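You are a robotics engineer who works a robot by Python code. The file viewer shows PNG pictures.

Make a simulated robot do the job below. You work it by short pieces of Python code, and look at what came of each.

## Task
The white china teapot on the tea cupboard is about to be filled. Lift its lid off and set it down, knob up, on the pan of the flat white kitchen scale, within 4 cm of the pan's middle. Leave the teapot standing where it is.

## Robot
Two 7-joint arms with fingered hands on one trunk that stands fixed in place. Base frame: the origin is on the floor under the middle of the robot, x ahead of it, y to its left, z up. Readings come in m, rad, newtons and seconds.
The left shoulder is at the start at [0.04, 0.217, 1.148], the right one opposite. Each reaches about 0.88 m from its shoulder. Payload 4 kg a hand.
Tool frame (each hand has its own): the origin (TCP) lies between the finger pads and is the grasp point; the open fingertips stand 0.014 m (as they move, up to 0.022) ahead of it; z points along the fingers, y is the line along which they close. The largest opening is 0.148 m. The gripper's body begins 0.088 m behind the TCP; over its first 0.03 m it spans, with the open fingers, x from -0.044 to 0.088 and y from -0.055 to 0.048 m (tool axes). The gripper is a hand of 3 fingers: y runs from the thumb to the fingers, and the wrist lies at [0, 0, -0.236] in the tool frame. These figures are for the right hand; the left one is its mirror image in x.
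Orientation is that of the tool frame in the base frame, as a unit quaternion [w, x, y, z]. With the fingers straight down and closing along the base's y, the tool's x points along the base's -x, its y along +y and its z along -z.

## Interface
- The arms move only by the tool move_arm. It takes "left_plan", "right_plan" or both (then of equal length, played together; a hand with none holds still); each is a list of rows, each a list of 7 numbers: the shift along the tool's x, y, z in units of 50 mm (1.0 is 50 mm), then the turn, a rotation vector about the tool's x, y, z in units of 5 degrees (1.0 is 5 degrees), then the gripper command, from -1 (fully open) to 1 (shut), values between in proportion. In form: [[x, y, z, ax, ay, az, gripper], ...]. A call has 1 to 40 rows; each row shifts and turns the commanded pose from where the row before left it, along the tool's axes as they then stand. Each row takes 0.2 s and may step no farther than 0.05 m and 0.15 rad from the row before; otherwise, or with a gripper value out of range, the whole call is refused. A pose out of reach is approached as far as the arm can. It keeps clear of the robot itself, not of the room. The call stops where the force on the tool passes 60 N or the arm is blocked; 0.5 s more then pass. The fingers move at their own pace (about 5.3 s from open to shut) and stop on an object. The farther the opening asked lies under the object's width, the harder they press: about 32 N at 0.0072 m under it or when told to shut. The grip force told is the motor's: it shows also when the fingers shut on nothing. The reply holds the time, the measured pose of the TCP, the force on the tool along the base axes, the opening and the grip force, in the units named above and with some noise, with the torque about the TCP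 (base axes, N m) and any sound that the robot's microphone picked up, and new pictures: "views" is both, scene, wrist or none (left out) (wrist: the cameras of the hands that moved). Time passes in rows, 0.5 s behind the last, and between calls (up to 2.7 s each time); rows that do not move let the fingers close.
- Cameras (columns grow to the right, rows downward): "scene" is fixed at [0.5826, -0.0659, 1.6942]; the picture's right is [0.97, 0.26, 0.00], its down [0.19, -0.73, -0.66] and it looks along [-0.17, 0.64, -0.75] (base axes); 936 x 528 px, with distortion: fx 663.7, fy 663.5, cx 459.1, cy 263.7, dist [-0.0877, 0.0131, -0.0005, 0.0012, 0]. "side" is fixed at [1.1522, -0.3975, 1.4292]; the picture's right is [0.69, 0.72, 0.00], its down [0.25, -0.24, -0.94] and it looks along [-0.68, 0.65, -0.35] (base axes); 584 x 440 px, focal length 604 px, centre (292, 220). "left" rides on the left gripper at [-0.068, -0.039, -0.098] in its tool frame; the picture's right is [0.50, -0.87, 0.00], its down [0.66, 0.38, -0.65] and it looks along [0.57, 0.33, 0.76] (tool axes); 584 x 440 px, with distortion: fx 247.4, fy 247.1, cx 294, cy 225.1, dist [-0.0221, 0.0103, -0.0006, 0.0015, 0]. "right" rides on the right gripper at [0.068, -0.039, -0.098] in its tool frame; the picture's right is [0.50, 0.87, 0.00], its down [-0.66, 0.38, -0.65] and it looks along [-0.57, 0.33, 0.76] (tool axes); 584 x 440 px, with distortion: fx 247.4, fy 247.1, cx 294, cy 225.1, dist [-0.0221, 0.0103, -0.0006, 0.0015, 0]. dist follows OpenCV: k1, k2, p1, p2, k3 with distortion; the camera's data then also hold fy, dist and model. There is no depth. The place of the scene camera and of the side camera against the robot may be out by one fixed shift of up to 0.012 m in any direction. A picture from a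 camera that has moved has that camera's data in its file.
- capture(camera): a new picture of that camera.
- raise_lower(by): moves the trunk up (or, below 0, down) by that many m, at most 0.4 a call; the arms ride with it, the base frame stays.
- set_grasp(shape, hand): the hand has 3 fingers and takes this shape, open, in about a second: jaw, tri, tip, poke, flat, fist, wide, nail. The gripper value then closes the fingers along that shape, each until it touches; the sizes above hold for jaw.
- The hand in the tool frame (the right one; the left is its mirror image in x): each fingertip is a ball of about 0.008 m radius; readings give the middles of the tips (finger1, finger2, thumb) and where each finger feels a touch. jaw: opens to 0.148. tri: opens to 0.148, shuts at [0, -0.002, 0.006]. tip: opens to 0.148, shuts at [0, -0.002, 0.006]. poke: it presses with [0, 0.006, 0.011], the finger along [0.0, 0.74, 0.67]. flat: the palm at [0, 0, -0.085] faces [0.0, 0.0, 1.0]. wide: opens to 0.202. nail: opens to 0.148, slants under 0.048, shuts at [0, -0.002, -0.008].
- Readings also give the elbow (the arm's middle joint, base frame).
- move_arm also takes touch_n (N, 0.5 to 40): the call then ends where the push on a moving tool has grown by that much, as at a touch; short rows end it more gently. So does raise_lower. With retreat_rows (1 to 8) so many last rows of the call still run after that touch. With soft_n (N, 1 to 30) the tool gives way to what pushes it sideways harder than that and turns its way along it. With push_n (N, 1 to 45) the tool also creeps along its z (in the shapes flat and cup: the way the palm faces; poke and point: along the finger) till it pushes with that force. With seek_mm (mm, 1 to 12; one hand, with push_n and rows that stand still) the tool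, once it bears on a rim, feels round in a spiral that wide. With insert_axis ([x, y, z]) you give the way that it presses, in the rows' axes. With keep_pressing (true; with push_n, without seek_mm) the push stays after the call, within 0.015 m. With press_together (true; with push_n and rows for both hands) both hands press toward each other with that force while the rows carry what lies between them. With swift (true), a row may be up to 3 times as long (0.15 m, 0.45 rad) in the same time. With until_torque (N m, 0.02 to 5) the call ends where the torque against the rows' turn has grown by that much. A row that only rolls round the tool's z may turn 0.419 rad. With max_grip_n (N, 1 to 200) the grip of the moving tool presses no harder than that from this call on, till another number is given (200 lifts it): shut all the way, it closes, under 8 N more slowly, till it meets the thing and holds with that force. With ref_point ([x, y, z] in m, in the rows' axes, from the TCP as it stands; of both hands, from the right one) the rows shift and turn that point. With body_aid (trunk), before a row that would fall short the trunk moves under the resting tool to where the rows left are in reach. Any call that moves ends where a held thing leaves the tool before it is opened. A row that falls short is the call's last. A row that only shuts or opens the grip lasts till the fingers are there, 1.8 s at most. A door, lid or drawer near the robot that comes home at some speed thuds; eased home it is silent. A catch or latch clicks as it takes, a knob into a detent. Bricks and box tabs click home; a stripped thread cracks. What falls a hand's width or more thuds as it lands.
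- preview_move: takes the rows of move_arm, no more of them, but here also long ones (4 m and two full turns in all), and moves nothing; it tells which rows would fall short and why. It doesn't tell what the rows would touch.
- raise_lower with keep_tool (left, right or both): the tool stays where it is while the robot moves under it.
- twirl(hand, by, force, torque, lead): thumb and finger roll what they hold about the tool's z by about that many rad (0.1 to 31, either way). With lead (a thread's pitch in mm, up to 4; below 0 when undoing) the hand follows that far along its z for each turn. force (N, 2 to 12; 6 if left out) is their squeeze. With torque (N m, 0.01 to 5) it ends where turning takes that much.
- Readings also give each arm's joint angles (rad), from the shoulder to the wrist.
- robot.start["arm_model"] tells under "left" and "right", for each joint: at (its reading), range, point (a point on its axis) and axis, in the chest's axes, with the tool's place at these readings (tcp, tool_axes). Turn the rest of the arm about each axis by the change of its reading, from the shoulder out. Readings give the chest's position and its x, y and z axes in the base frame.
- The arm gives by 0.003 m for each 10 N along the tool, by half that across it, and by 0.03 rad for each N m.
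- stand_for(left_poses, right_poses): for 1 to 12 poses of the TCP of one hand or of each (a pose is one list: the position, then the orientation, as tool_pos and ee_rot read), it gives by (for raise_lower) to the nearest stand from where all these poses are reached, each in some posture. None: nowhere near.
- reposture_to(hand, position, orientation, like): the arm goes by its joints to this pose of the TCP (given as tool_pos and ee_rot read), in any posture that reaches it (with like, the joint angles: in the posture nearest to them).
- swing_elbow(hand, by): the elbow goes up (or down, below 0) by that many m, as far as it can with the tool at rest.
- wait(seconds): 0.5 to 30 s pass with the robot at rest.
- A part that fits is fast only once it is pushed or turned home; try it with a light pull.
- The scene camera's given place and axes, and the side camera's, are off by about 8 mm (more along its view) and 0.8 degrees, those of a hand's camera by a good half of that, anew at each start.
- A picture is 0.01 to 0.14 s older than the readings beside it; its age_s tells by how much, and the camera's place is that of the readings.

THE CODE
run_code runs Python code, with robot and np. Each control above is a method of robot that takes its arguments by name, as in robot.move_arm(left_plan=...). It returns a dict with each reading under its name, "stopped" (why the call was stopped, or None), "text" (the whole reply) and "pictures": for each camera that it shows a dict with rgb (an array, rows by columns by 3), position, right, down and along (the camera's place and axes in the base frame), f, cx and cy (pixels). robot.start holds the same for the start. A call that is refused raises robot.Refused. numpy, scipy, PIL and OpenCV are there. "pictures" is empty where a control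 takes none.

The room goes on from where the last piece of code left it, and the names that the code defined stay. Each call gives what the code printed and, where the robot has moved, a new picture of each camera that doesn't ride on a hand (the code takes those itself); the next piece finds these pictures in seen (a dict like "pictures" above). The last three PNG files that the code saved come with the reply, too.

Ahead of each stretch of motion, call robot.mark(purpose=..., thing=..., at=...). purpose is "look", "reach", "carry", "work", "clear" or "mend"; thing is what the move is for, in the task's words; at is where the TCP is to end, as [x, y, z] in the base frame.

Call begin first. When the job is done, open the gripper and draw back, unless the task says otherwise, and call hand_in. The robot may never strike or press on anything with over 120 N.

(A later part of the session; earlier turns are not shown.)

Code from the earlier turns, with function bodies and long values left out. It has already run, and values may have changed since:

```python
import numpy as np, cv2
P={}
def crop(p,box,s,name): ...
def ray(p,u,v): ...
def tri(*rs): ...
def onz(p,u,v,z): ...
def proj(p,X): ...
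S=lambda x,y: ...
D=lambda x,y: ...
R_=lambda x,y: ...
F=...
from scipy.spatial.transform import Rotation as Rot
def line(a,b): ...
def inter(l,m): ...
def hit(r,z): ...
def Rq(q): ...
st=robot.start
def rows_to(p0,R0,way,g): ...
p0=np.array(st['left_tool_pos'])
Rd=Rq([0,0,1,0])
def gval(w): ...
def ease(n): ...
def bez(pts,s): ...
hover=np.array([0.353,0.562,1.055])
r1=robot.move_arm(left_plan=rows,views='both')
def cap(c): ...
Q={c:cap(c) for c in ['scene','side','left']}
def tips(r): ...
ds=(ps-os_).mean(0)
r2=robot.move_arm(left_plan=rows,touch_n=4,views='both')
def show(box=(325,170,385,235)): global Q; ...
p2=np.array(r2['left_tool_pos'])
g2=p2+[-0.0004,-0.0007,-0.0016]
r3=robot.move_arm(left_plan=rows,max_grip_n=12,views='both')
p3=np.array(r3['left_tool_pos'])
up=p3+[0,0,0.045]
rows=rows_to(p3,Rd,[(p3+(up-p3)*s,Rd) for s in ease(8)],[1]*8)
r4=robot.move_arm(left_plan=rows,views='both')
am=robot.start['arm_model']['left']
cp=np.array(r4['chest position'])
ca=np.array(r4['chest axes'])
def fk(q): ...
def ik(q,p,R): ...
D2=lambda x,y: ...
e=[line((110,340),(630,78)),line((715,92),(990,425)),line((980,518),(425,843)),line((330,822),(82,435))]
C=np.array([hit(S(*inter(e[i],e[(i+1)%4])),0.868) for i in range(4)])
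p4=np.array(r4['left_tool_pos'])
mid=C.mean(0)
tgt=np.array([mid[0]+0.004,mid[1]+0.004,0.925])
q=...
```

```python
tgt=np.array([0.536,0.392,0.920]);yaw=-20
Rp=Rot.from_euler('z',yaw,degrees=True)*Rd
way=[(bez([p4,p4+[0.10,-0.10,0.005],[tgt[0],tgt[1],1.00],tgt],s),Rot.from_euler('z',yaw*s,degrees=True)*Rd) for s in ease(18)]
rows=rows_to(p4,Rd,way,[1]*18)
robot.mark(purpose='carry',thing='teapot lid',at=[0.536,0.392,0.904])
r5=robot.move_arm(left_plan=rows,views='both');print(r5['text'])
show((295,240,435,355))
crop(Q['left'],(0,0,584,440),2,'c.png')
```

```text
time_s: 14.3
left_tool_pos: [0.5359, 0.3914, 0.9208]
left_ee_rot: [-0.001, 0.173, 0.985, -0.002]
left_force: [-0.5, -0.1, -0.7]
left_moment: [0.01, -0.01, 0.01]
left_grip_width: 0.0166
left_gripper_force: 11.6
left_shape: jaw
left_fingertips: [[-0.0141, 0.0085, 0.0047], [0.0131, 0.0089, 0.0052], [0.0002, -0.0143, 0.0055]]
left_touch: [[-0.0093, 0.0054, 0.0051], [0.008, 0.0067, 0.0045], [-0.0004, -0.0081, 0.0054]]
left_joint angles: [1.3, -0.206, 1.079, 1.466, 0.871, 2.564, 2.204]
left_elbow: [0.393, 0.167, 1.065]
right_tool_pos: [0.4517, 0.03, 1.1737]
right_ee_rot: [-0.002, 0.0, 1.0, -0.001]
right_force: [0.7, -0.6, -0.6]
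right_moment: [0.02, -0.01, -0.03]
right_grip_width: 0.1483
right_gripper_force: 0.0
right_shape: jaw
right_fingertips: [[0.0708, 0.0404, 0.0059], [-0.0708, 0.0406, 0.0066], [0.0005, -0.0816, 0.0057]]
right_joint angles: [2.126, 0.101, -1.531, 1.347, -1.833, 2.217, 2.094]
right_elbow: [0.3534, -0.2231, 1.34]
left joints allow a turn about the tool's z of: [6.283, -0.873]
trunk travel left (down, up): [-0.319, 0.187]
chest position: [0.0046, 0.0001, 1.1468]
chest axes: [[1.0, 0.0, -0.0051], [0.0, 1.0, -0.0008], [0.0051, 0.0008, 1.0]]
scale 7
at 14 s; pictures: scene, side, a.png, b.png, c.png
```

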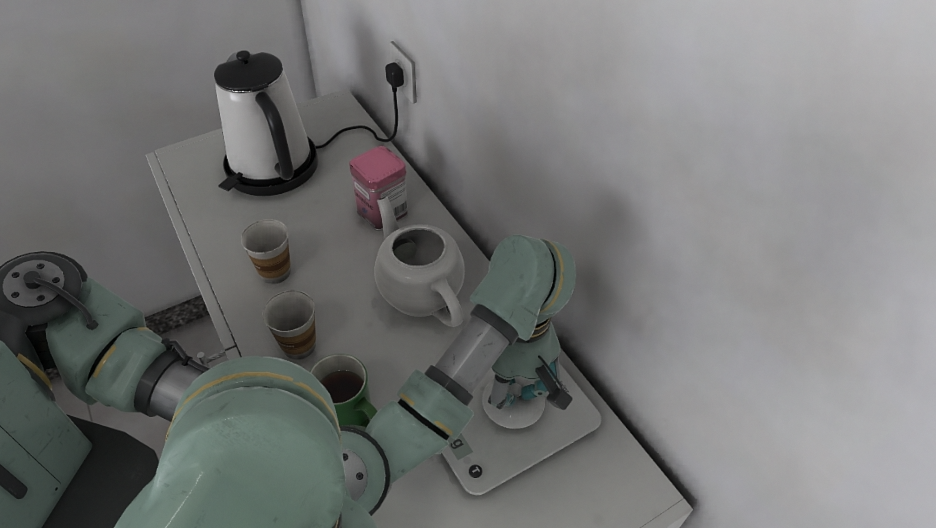

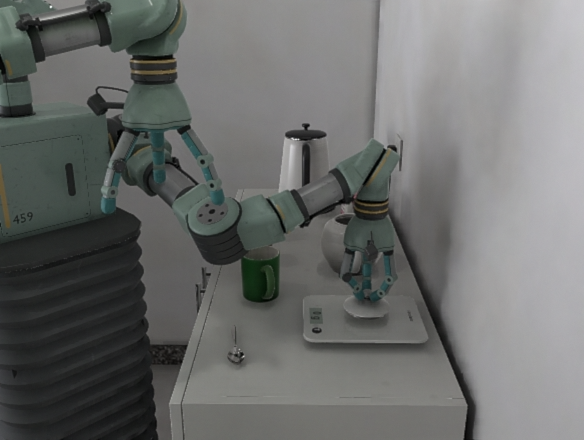

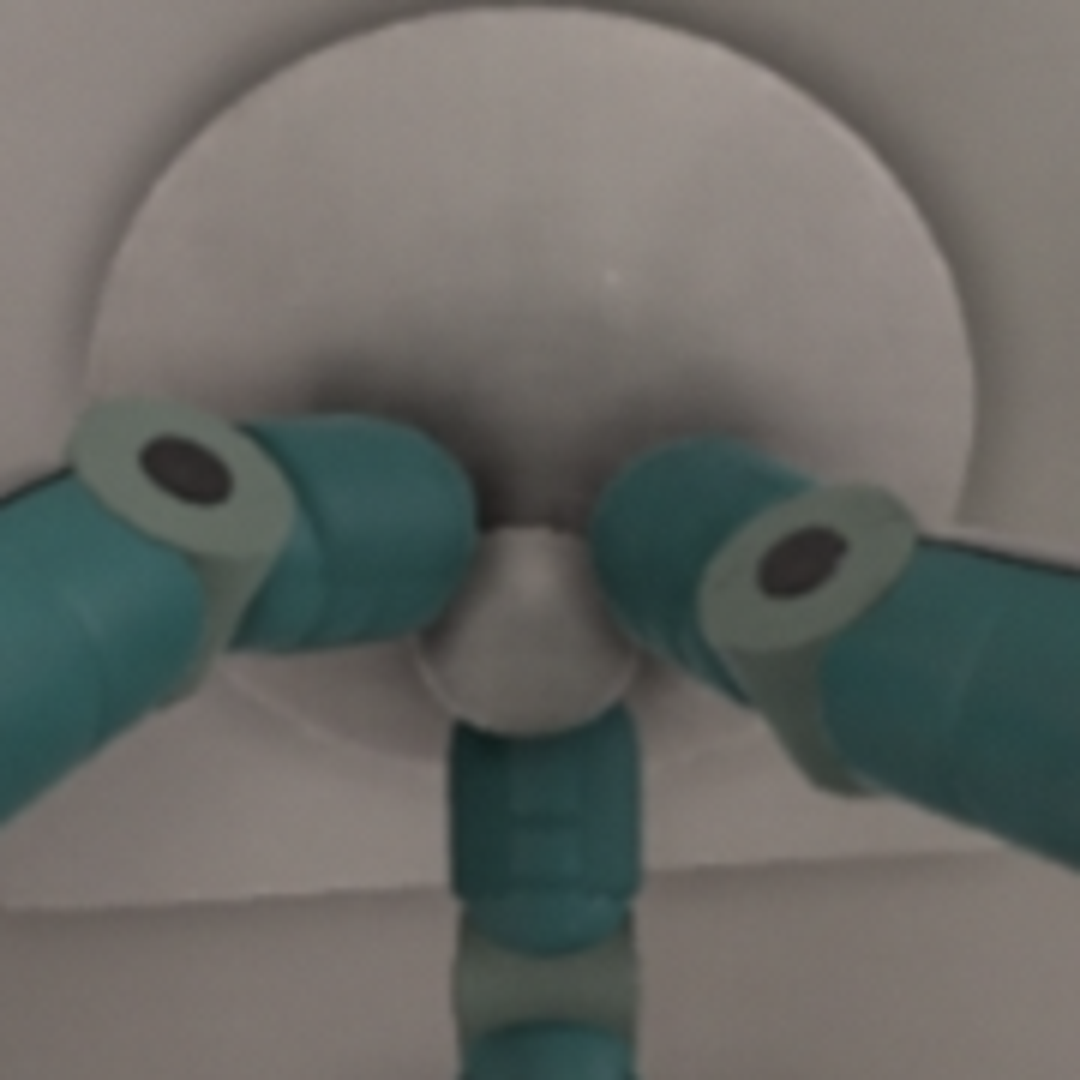

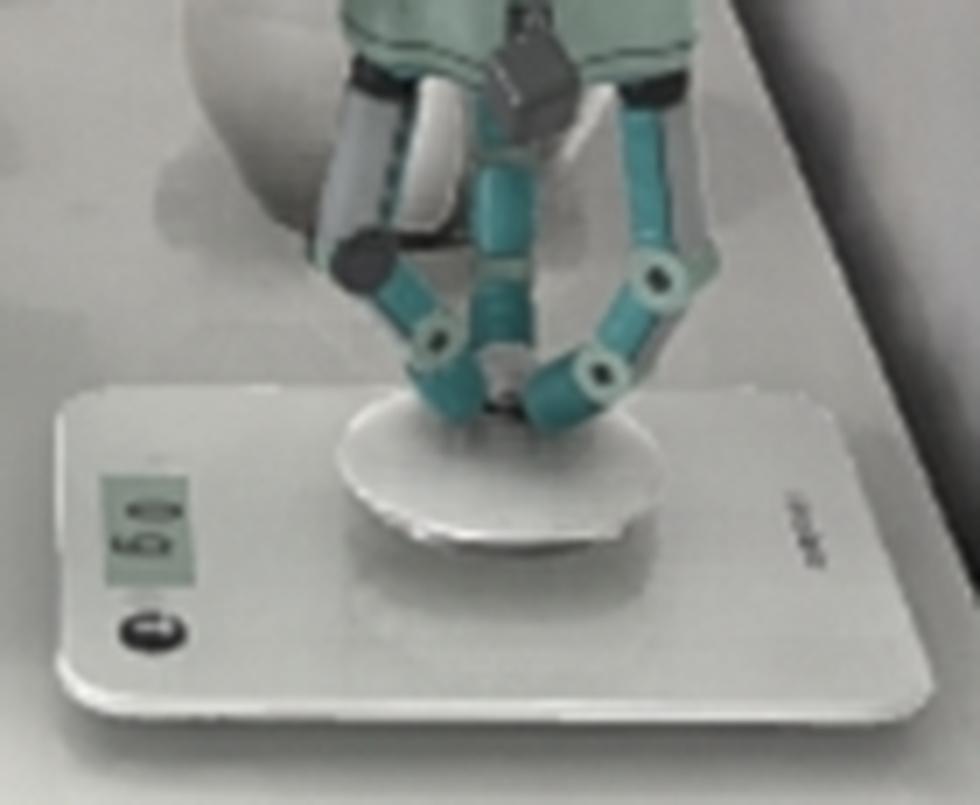

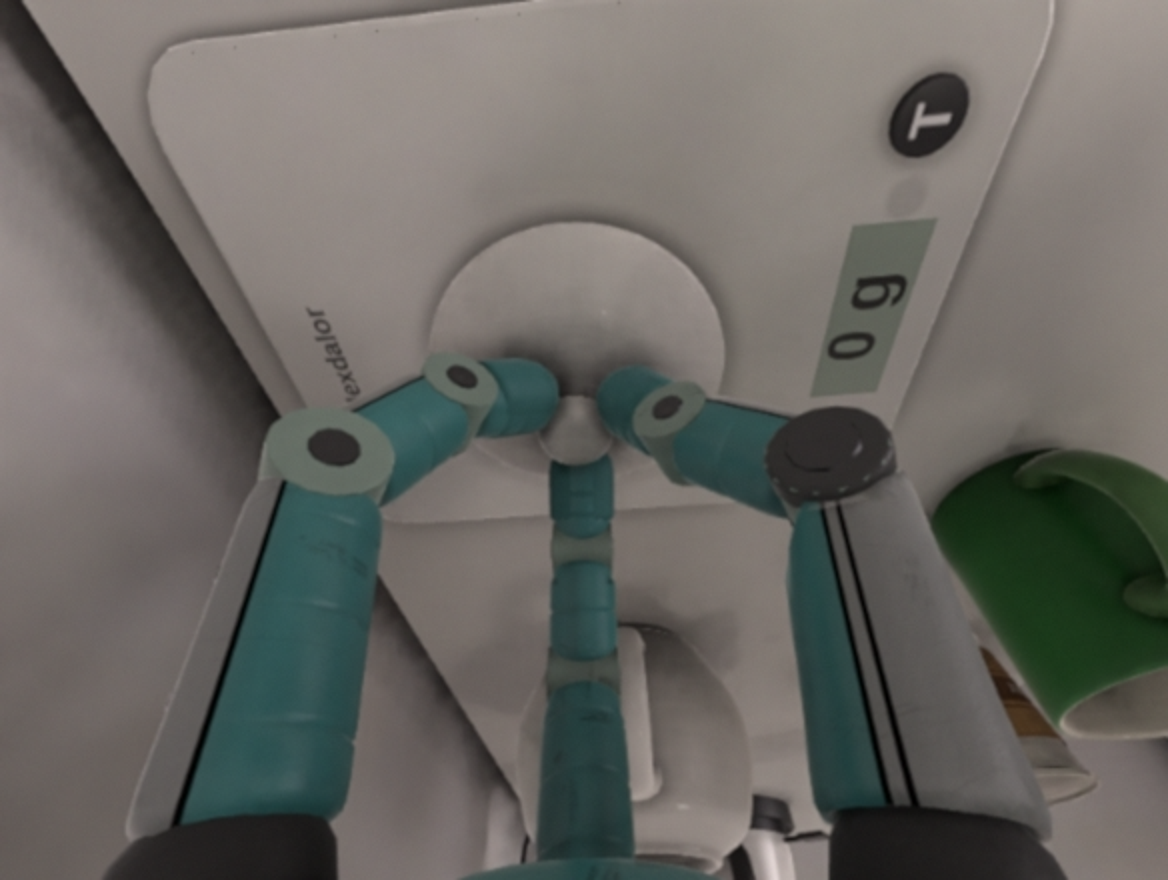

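```python
steps=[0.003,0.003,0.002,0.002]+[0.0012]*14
rows=[[0,0,s/0.05,0,0,0,1] for s in steps]
robot.mark(purpose='carry',thing='teapot lid',at=[0.536,0.392,0.904])
r6=robot.move_arm(left_plan=rows,touch_n=2.0,views='both');print(r6['stopped']);print(r6['text'])
show((295,240,435,355))
crop(Q['left'],(0,0,584,440),2,'a.png')
```

```text
stopped in row 10 (left hand): the force on the tool changed by as much as was asked; the commanded pose now lies on the row's line, as far along as the tool got
time_s: 16.7
left_tool_pos: [0.5358, 0.3906, 0.9058]
left_ee_rot: [-0.001, 0.173, 0.985, -0.002]
left_force: [-0.6, 0.3, 0.1]
left_moment: [0.02, -0.02, 0.01]
left_grip_width: 0.0169
left_gripper_force: 11.8
left_shape: jaw
left_fingertips: [[-0.0141, 0.0085, 0.0047], [0.0142, 0.0088, 0.0052], [0.0002, -0.0143, 0.0055]]
left_touch: [[-0.0082, 0.0046, 0.0054], [0.0083, 0.0054, 0.0053], [0.0007, -0.0084, 0.0047]]
left_joint angles: [1.264, -0.201, 1.063, 1.466, 0.909, 2.567, 2.217]
left_elbow: [0.3904, 0.1704, 1.0521]
right_tool_pos: [0.4521, 0.0301, 1.1721]
right_ee_rot: [-0.002, 0.0, 1.0, -0.001]
right_force: [0.1, 0.1, 0.7]
right_moment: [-0.02, -0.02, 0.0]
right_grip_width: 0.1483
right_gripper_force: 0.0
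right_shape: jaw
right_fingertips: [[0.0708, 0.0404, 0.0059], [-0.0708, 0.0406, 0.0066], [0.0005, -0.0816, 0.0057]]
right_joint angles: [2.126, 0.101, -1.532, 1.347, -1.834, 2.217, 2.094]
right_elbow: [0.3534, -0.2231, 1.34]
left joints allow a turn about the tool's z of: [6.283, -0.873]
trunk travel left (down, up): [-0.318, 0.188]
chest position: [0.0044, -0.0001, 1.1468]
chest axes: [[1.0, 0.0, -0.0049], [0.0, 1.0, -0.0007], [0.0049, 0.0007, 1.0]]
stopped in row 10 (left hand): the force on the tool changed by as much as was asked; the commanded pose now lies on the row's line, as far along as the tool got
scale 7
at 17 s; pictures: scene, side, b.png, a.png
```

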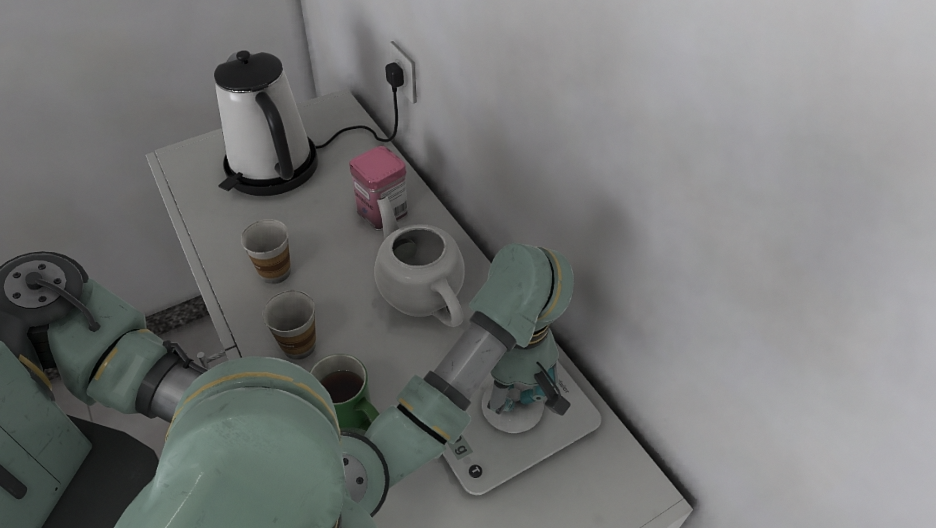

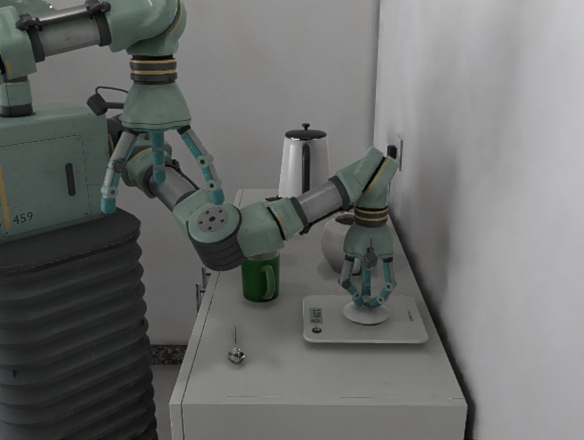

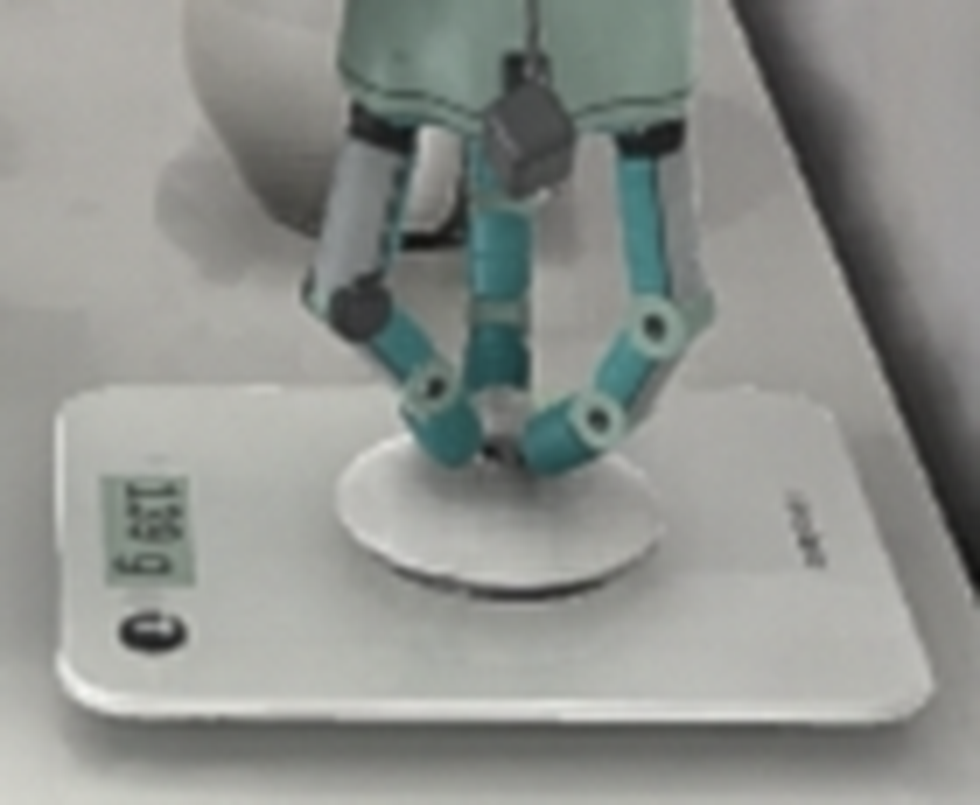

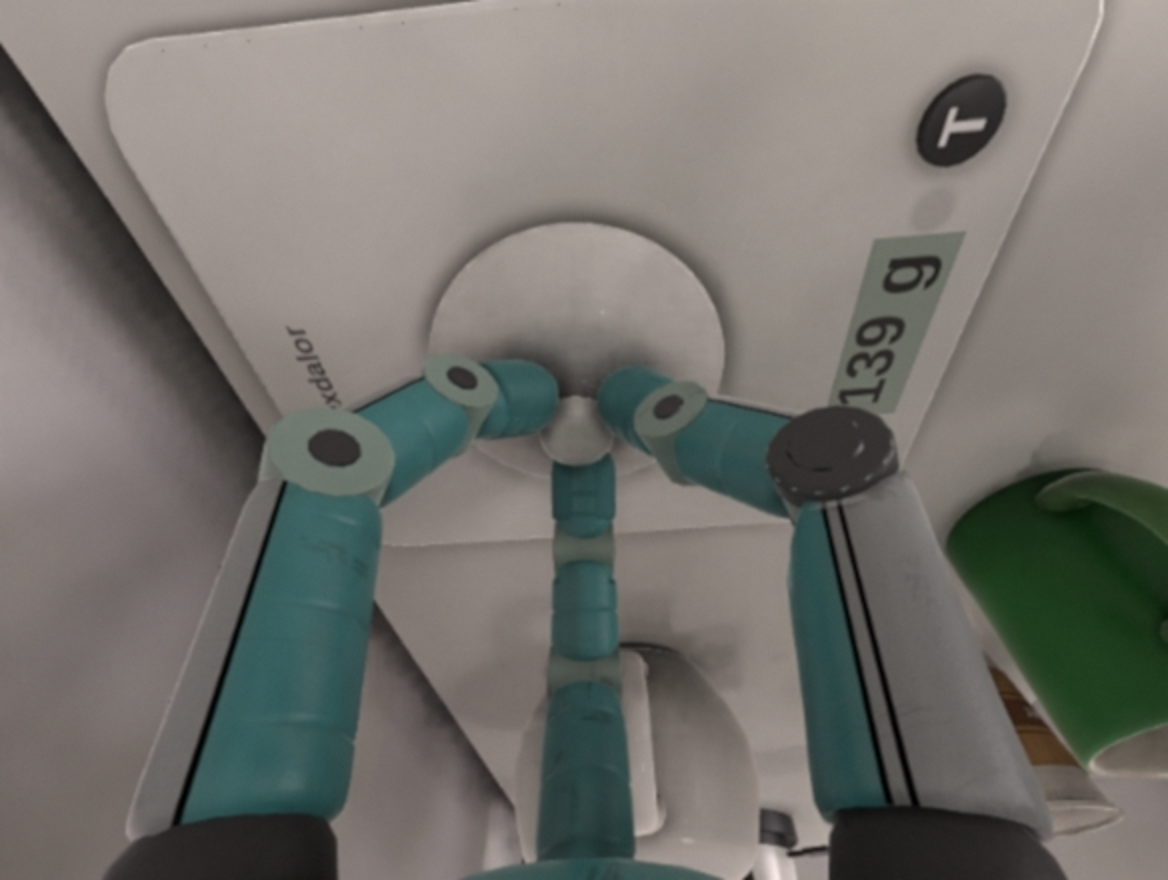

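```python
p6=np.array(r6['left_tool_pos'])
end=np.array([0.475,0.445,1.04])
way=[(bez([p6,p6+[0,0,0.09],end],s),Rp) for s in ease(11)]
rows=[[0,0,0,0,0,0,gval(0.045)]]+rows_to(p6,Rp,way,[gval(0.10)]*11)
print(robot.preview_move(left_plan=rows)['text'])
robot.mark(purpose='clear',thing='teapot lid',at=end.tolist())
r7=robot.move_arm(left_plan=rows,views='both');print(r7['stopped']);print(r7['text'])
show((295,200,435,355))
crop(Q['left'],(0,0,584,440),2,'a.png')
crop(Q['scene'],(400,325,620,510),5,'c.png')
```

```text
every row is in reach
left fingertips at the last pose, as now bent (base frame): [[0.491, 0.449, 1.036], [0.465, 0.459, 1.036], [0.471, 0.434, 1.036]]
None
time_s: 20.4
left_tool_pos: [0.4762, 0.4468, 1.0398]
left_ee_rot: [-0.001, 0.173, 0.985, -0.002]
left_force: [-0.1, -0.6, -0.3]
left_moment: [0.0, -0.01, -0.04]
left_grip_width: 0.0985
left_gripper_force: 0.1
left_shape: jaw
left_fingertips: [[-0.0504, 0.0303, 0.0058], [0.0499, 0.0287, 0.0061], [0.0005, -0.058, 0.0055]]
left_joint angles: [1.635, -0.141, 1.227, 1.548, 0.532, 2.496, 1.958]
left_elbow: [0.4041, 0.1914, 1.181]
right_tool_pos: [0.4521, 0.0304, 1.172]
right_ee_rot: [-0.002, 0.0, 1.0, -0.001]
right_force: [0.8, 0.6, -0.1]
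right_moment: [0.0, 0.0, 0.0]
right_grip_width: 0.1483
right_gripper_force: 0.0
right_shape: jaw
right_fingertips: [[0.0708, 0.0404, 0.0059], [-0.0708, 0.0406, 0.0066], [0.0005, -0.0816, 0.0057]]
right_joint angles: [2.126, 0.101, -1.532, 1.347, -1.834, 2.217, 2.094]
right_elbow: [0.3534, -0.2231, 1.34]
left joints allow a turn about the tool's z of: [6.283, -1.222]
trunk travel left (down, up): [-0.318, 0.188]
chest position: [0.0044, 0.0002, 1.1468]
chest axes: [[1.0, 0.0, -0.0049], [0.0, 1.0, -0.001], [0.0049, 0.001, 1.0]]
scale 6
at 20 s; pictures: scene, side, b.png, a.png, c.png
```

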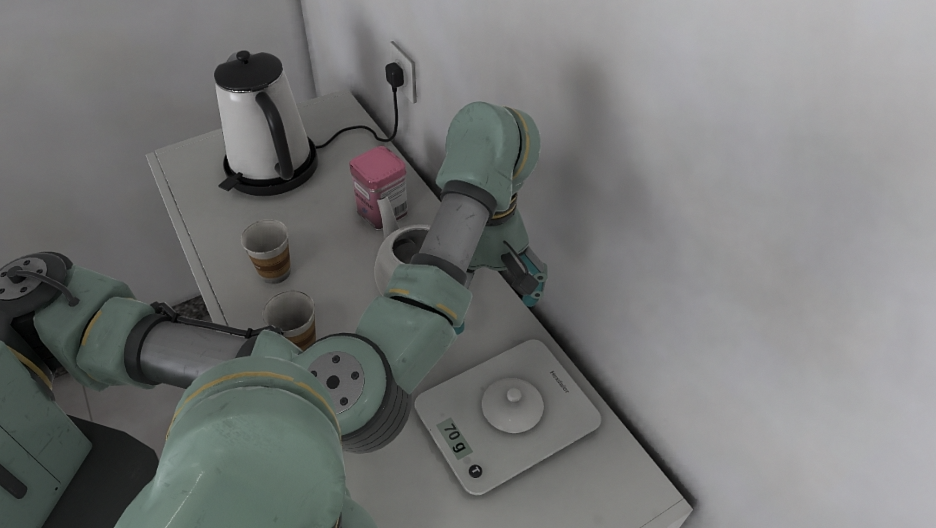

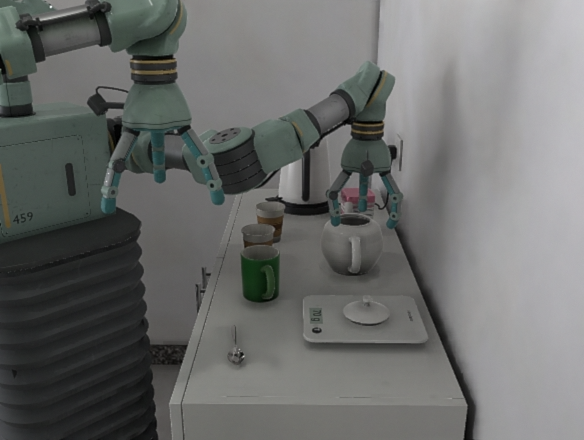

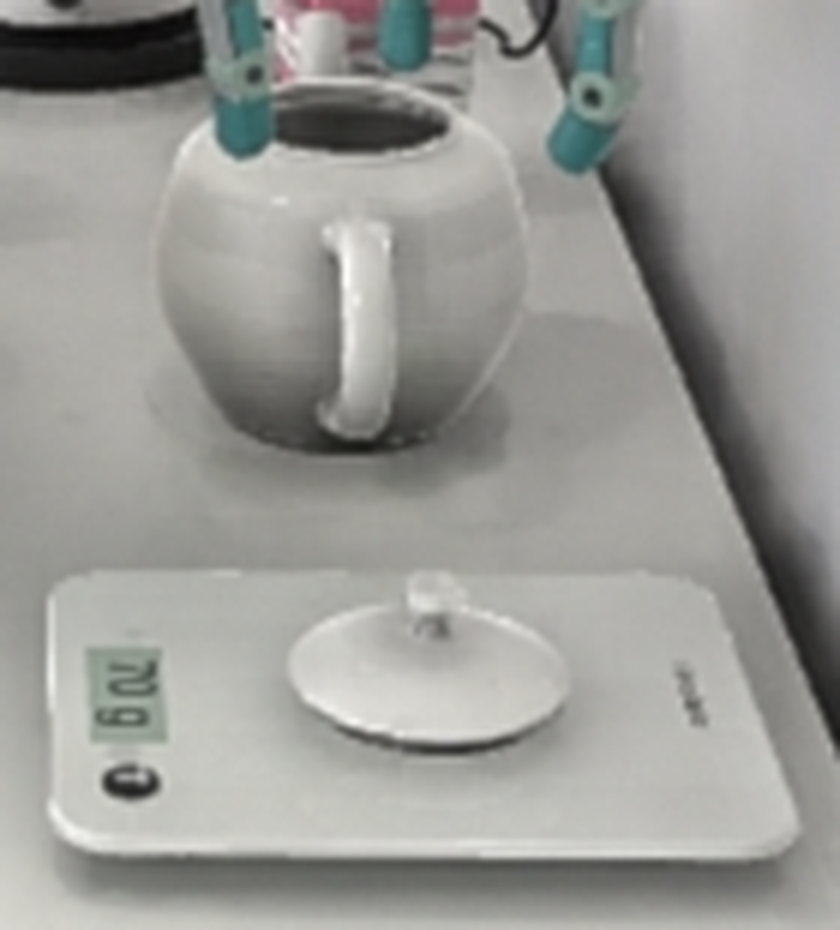

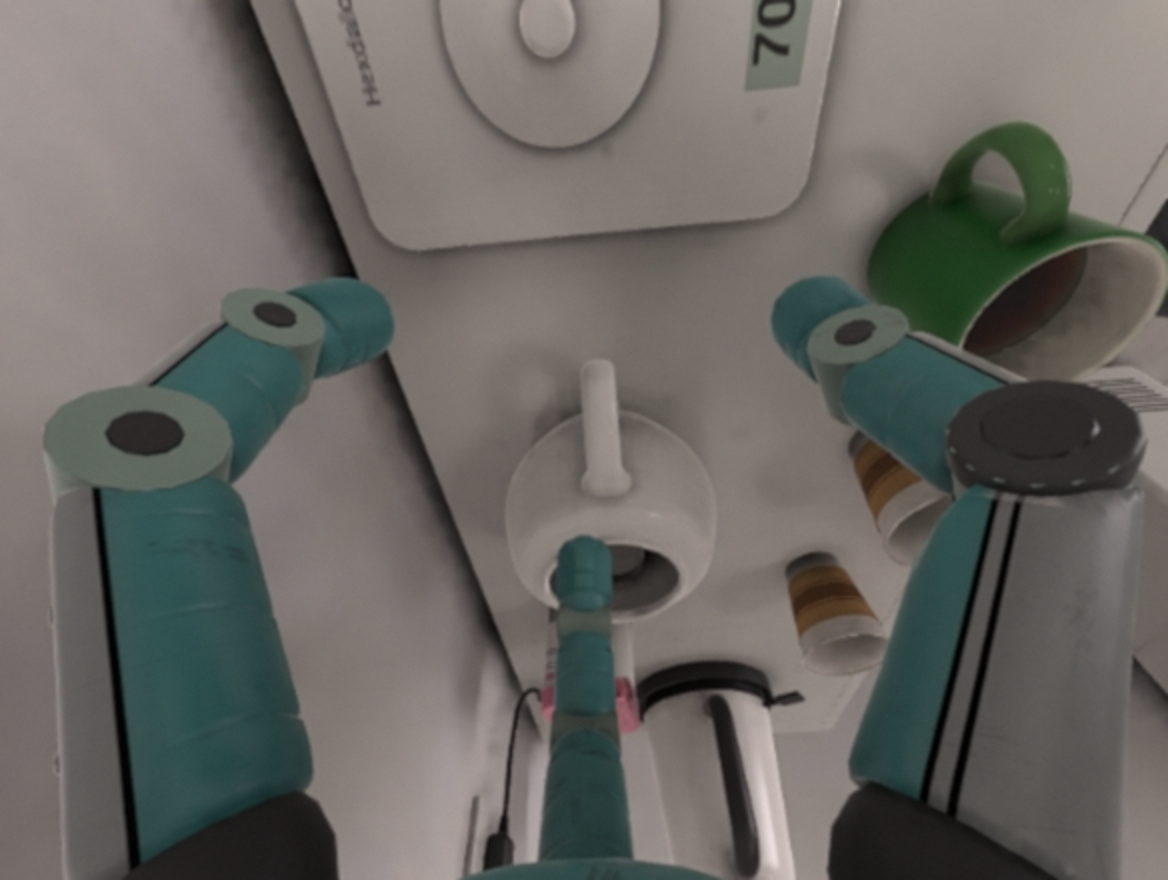

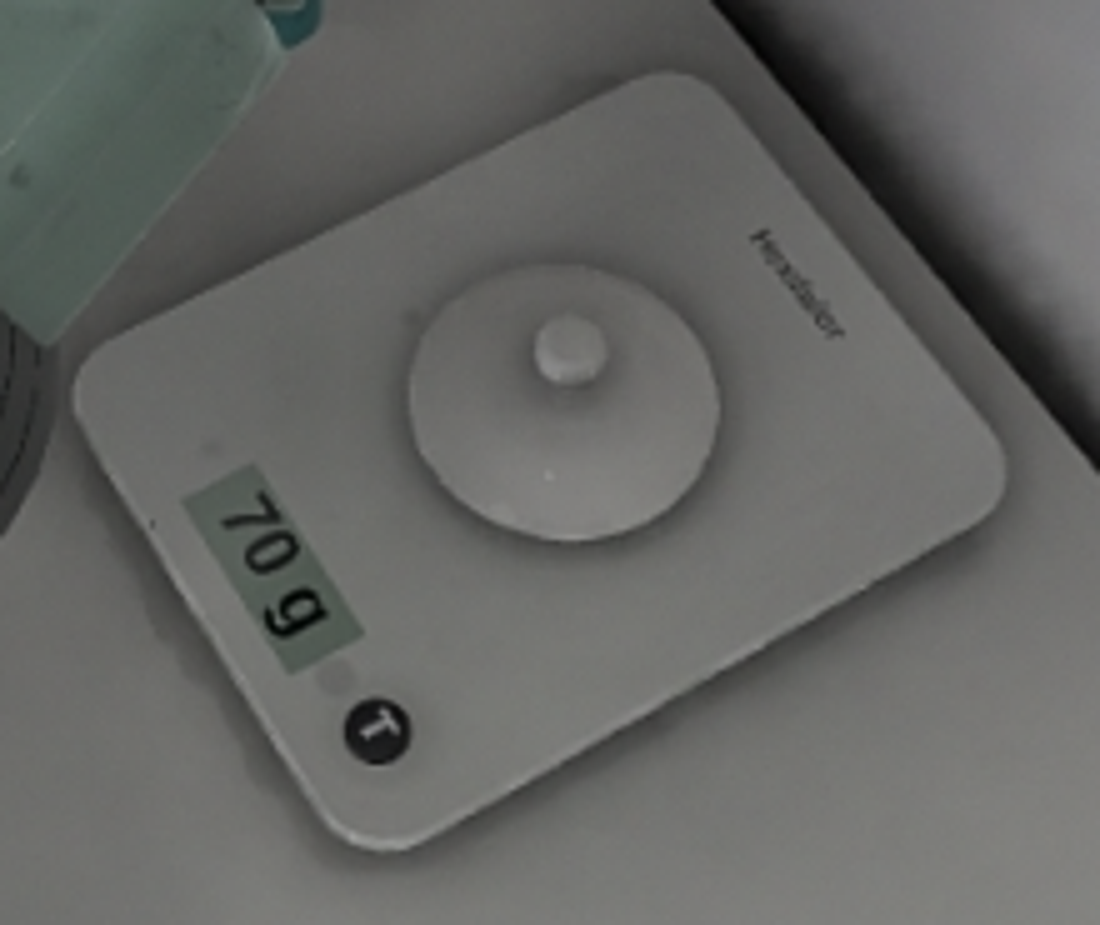

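```python
lc=hit(S(564,402),0.878);k=hit(S(571,350),0.902)
print(lc,k,mid,np.linalg.norm((lc-mid)[:2]),np.linalg.norm((k-mid)[:2]))
```

```text
[0.5375 0.3917 0.878 ] [0.5373 0.3943 0.902 ] [0.5314 0.3868 0.868 ] 0.007773973769408652 0.009563208517490724
at 20 s; pictures: none, as the robot has not moved
```

Request:
hand_in()

```text
Handed in.
```

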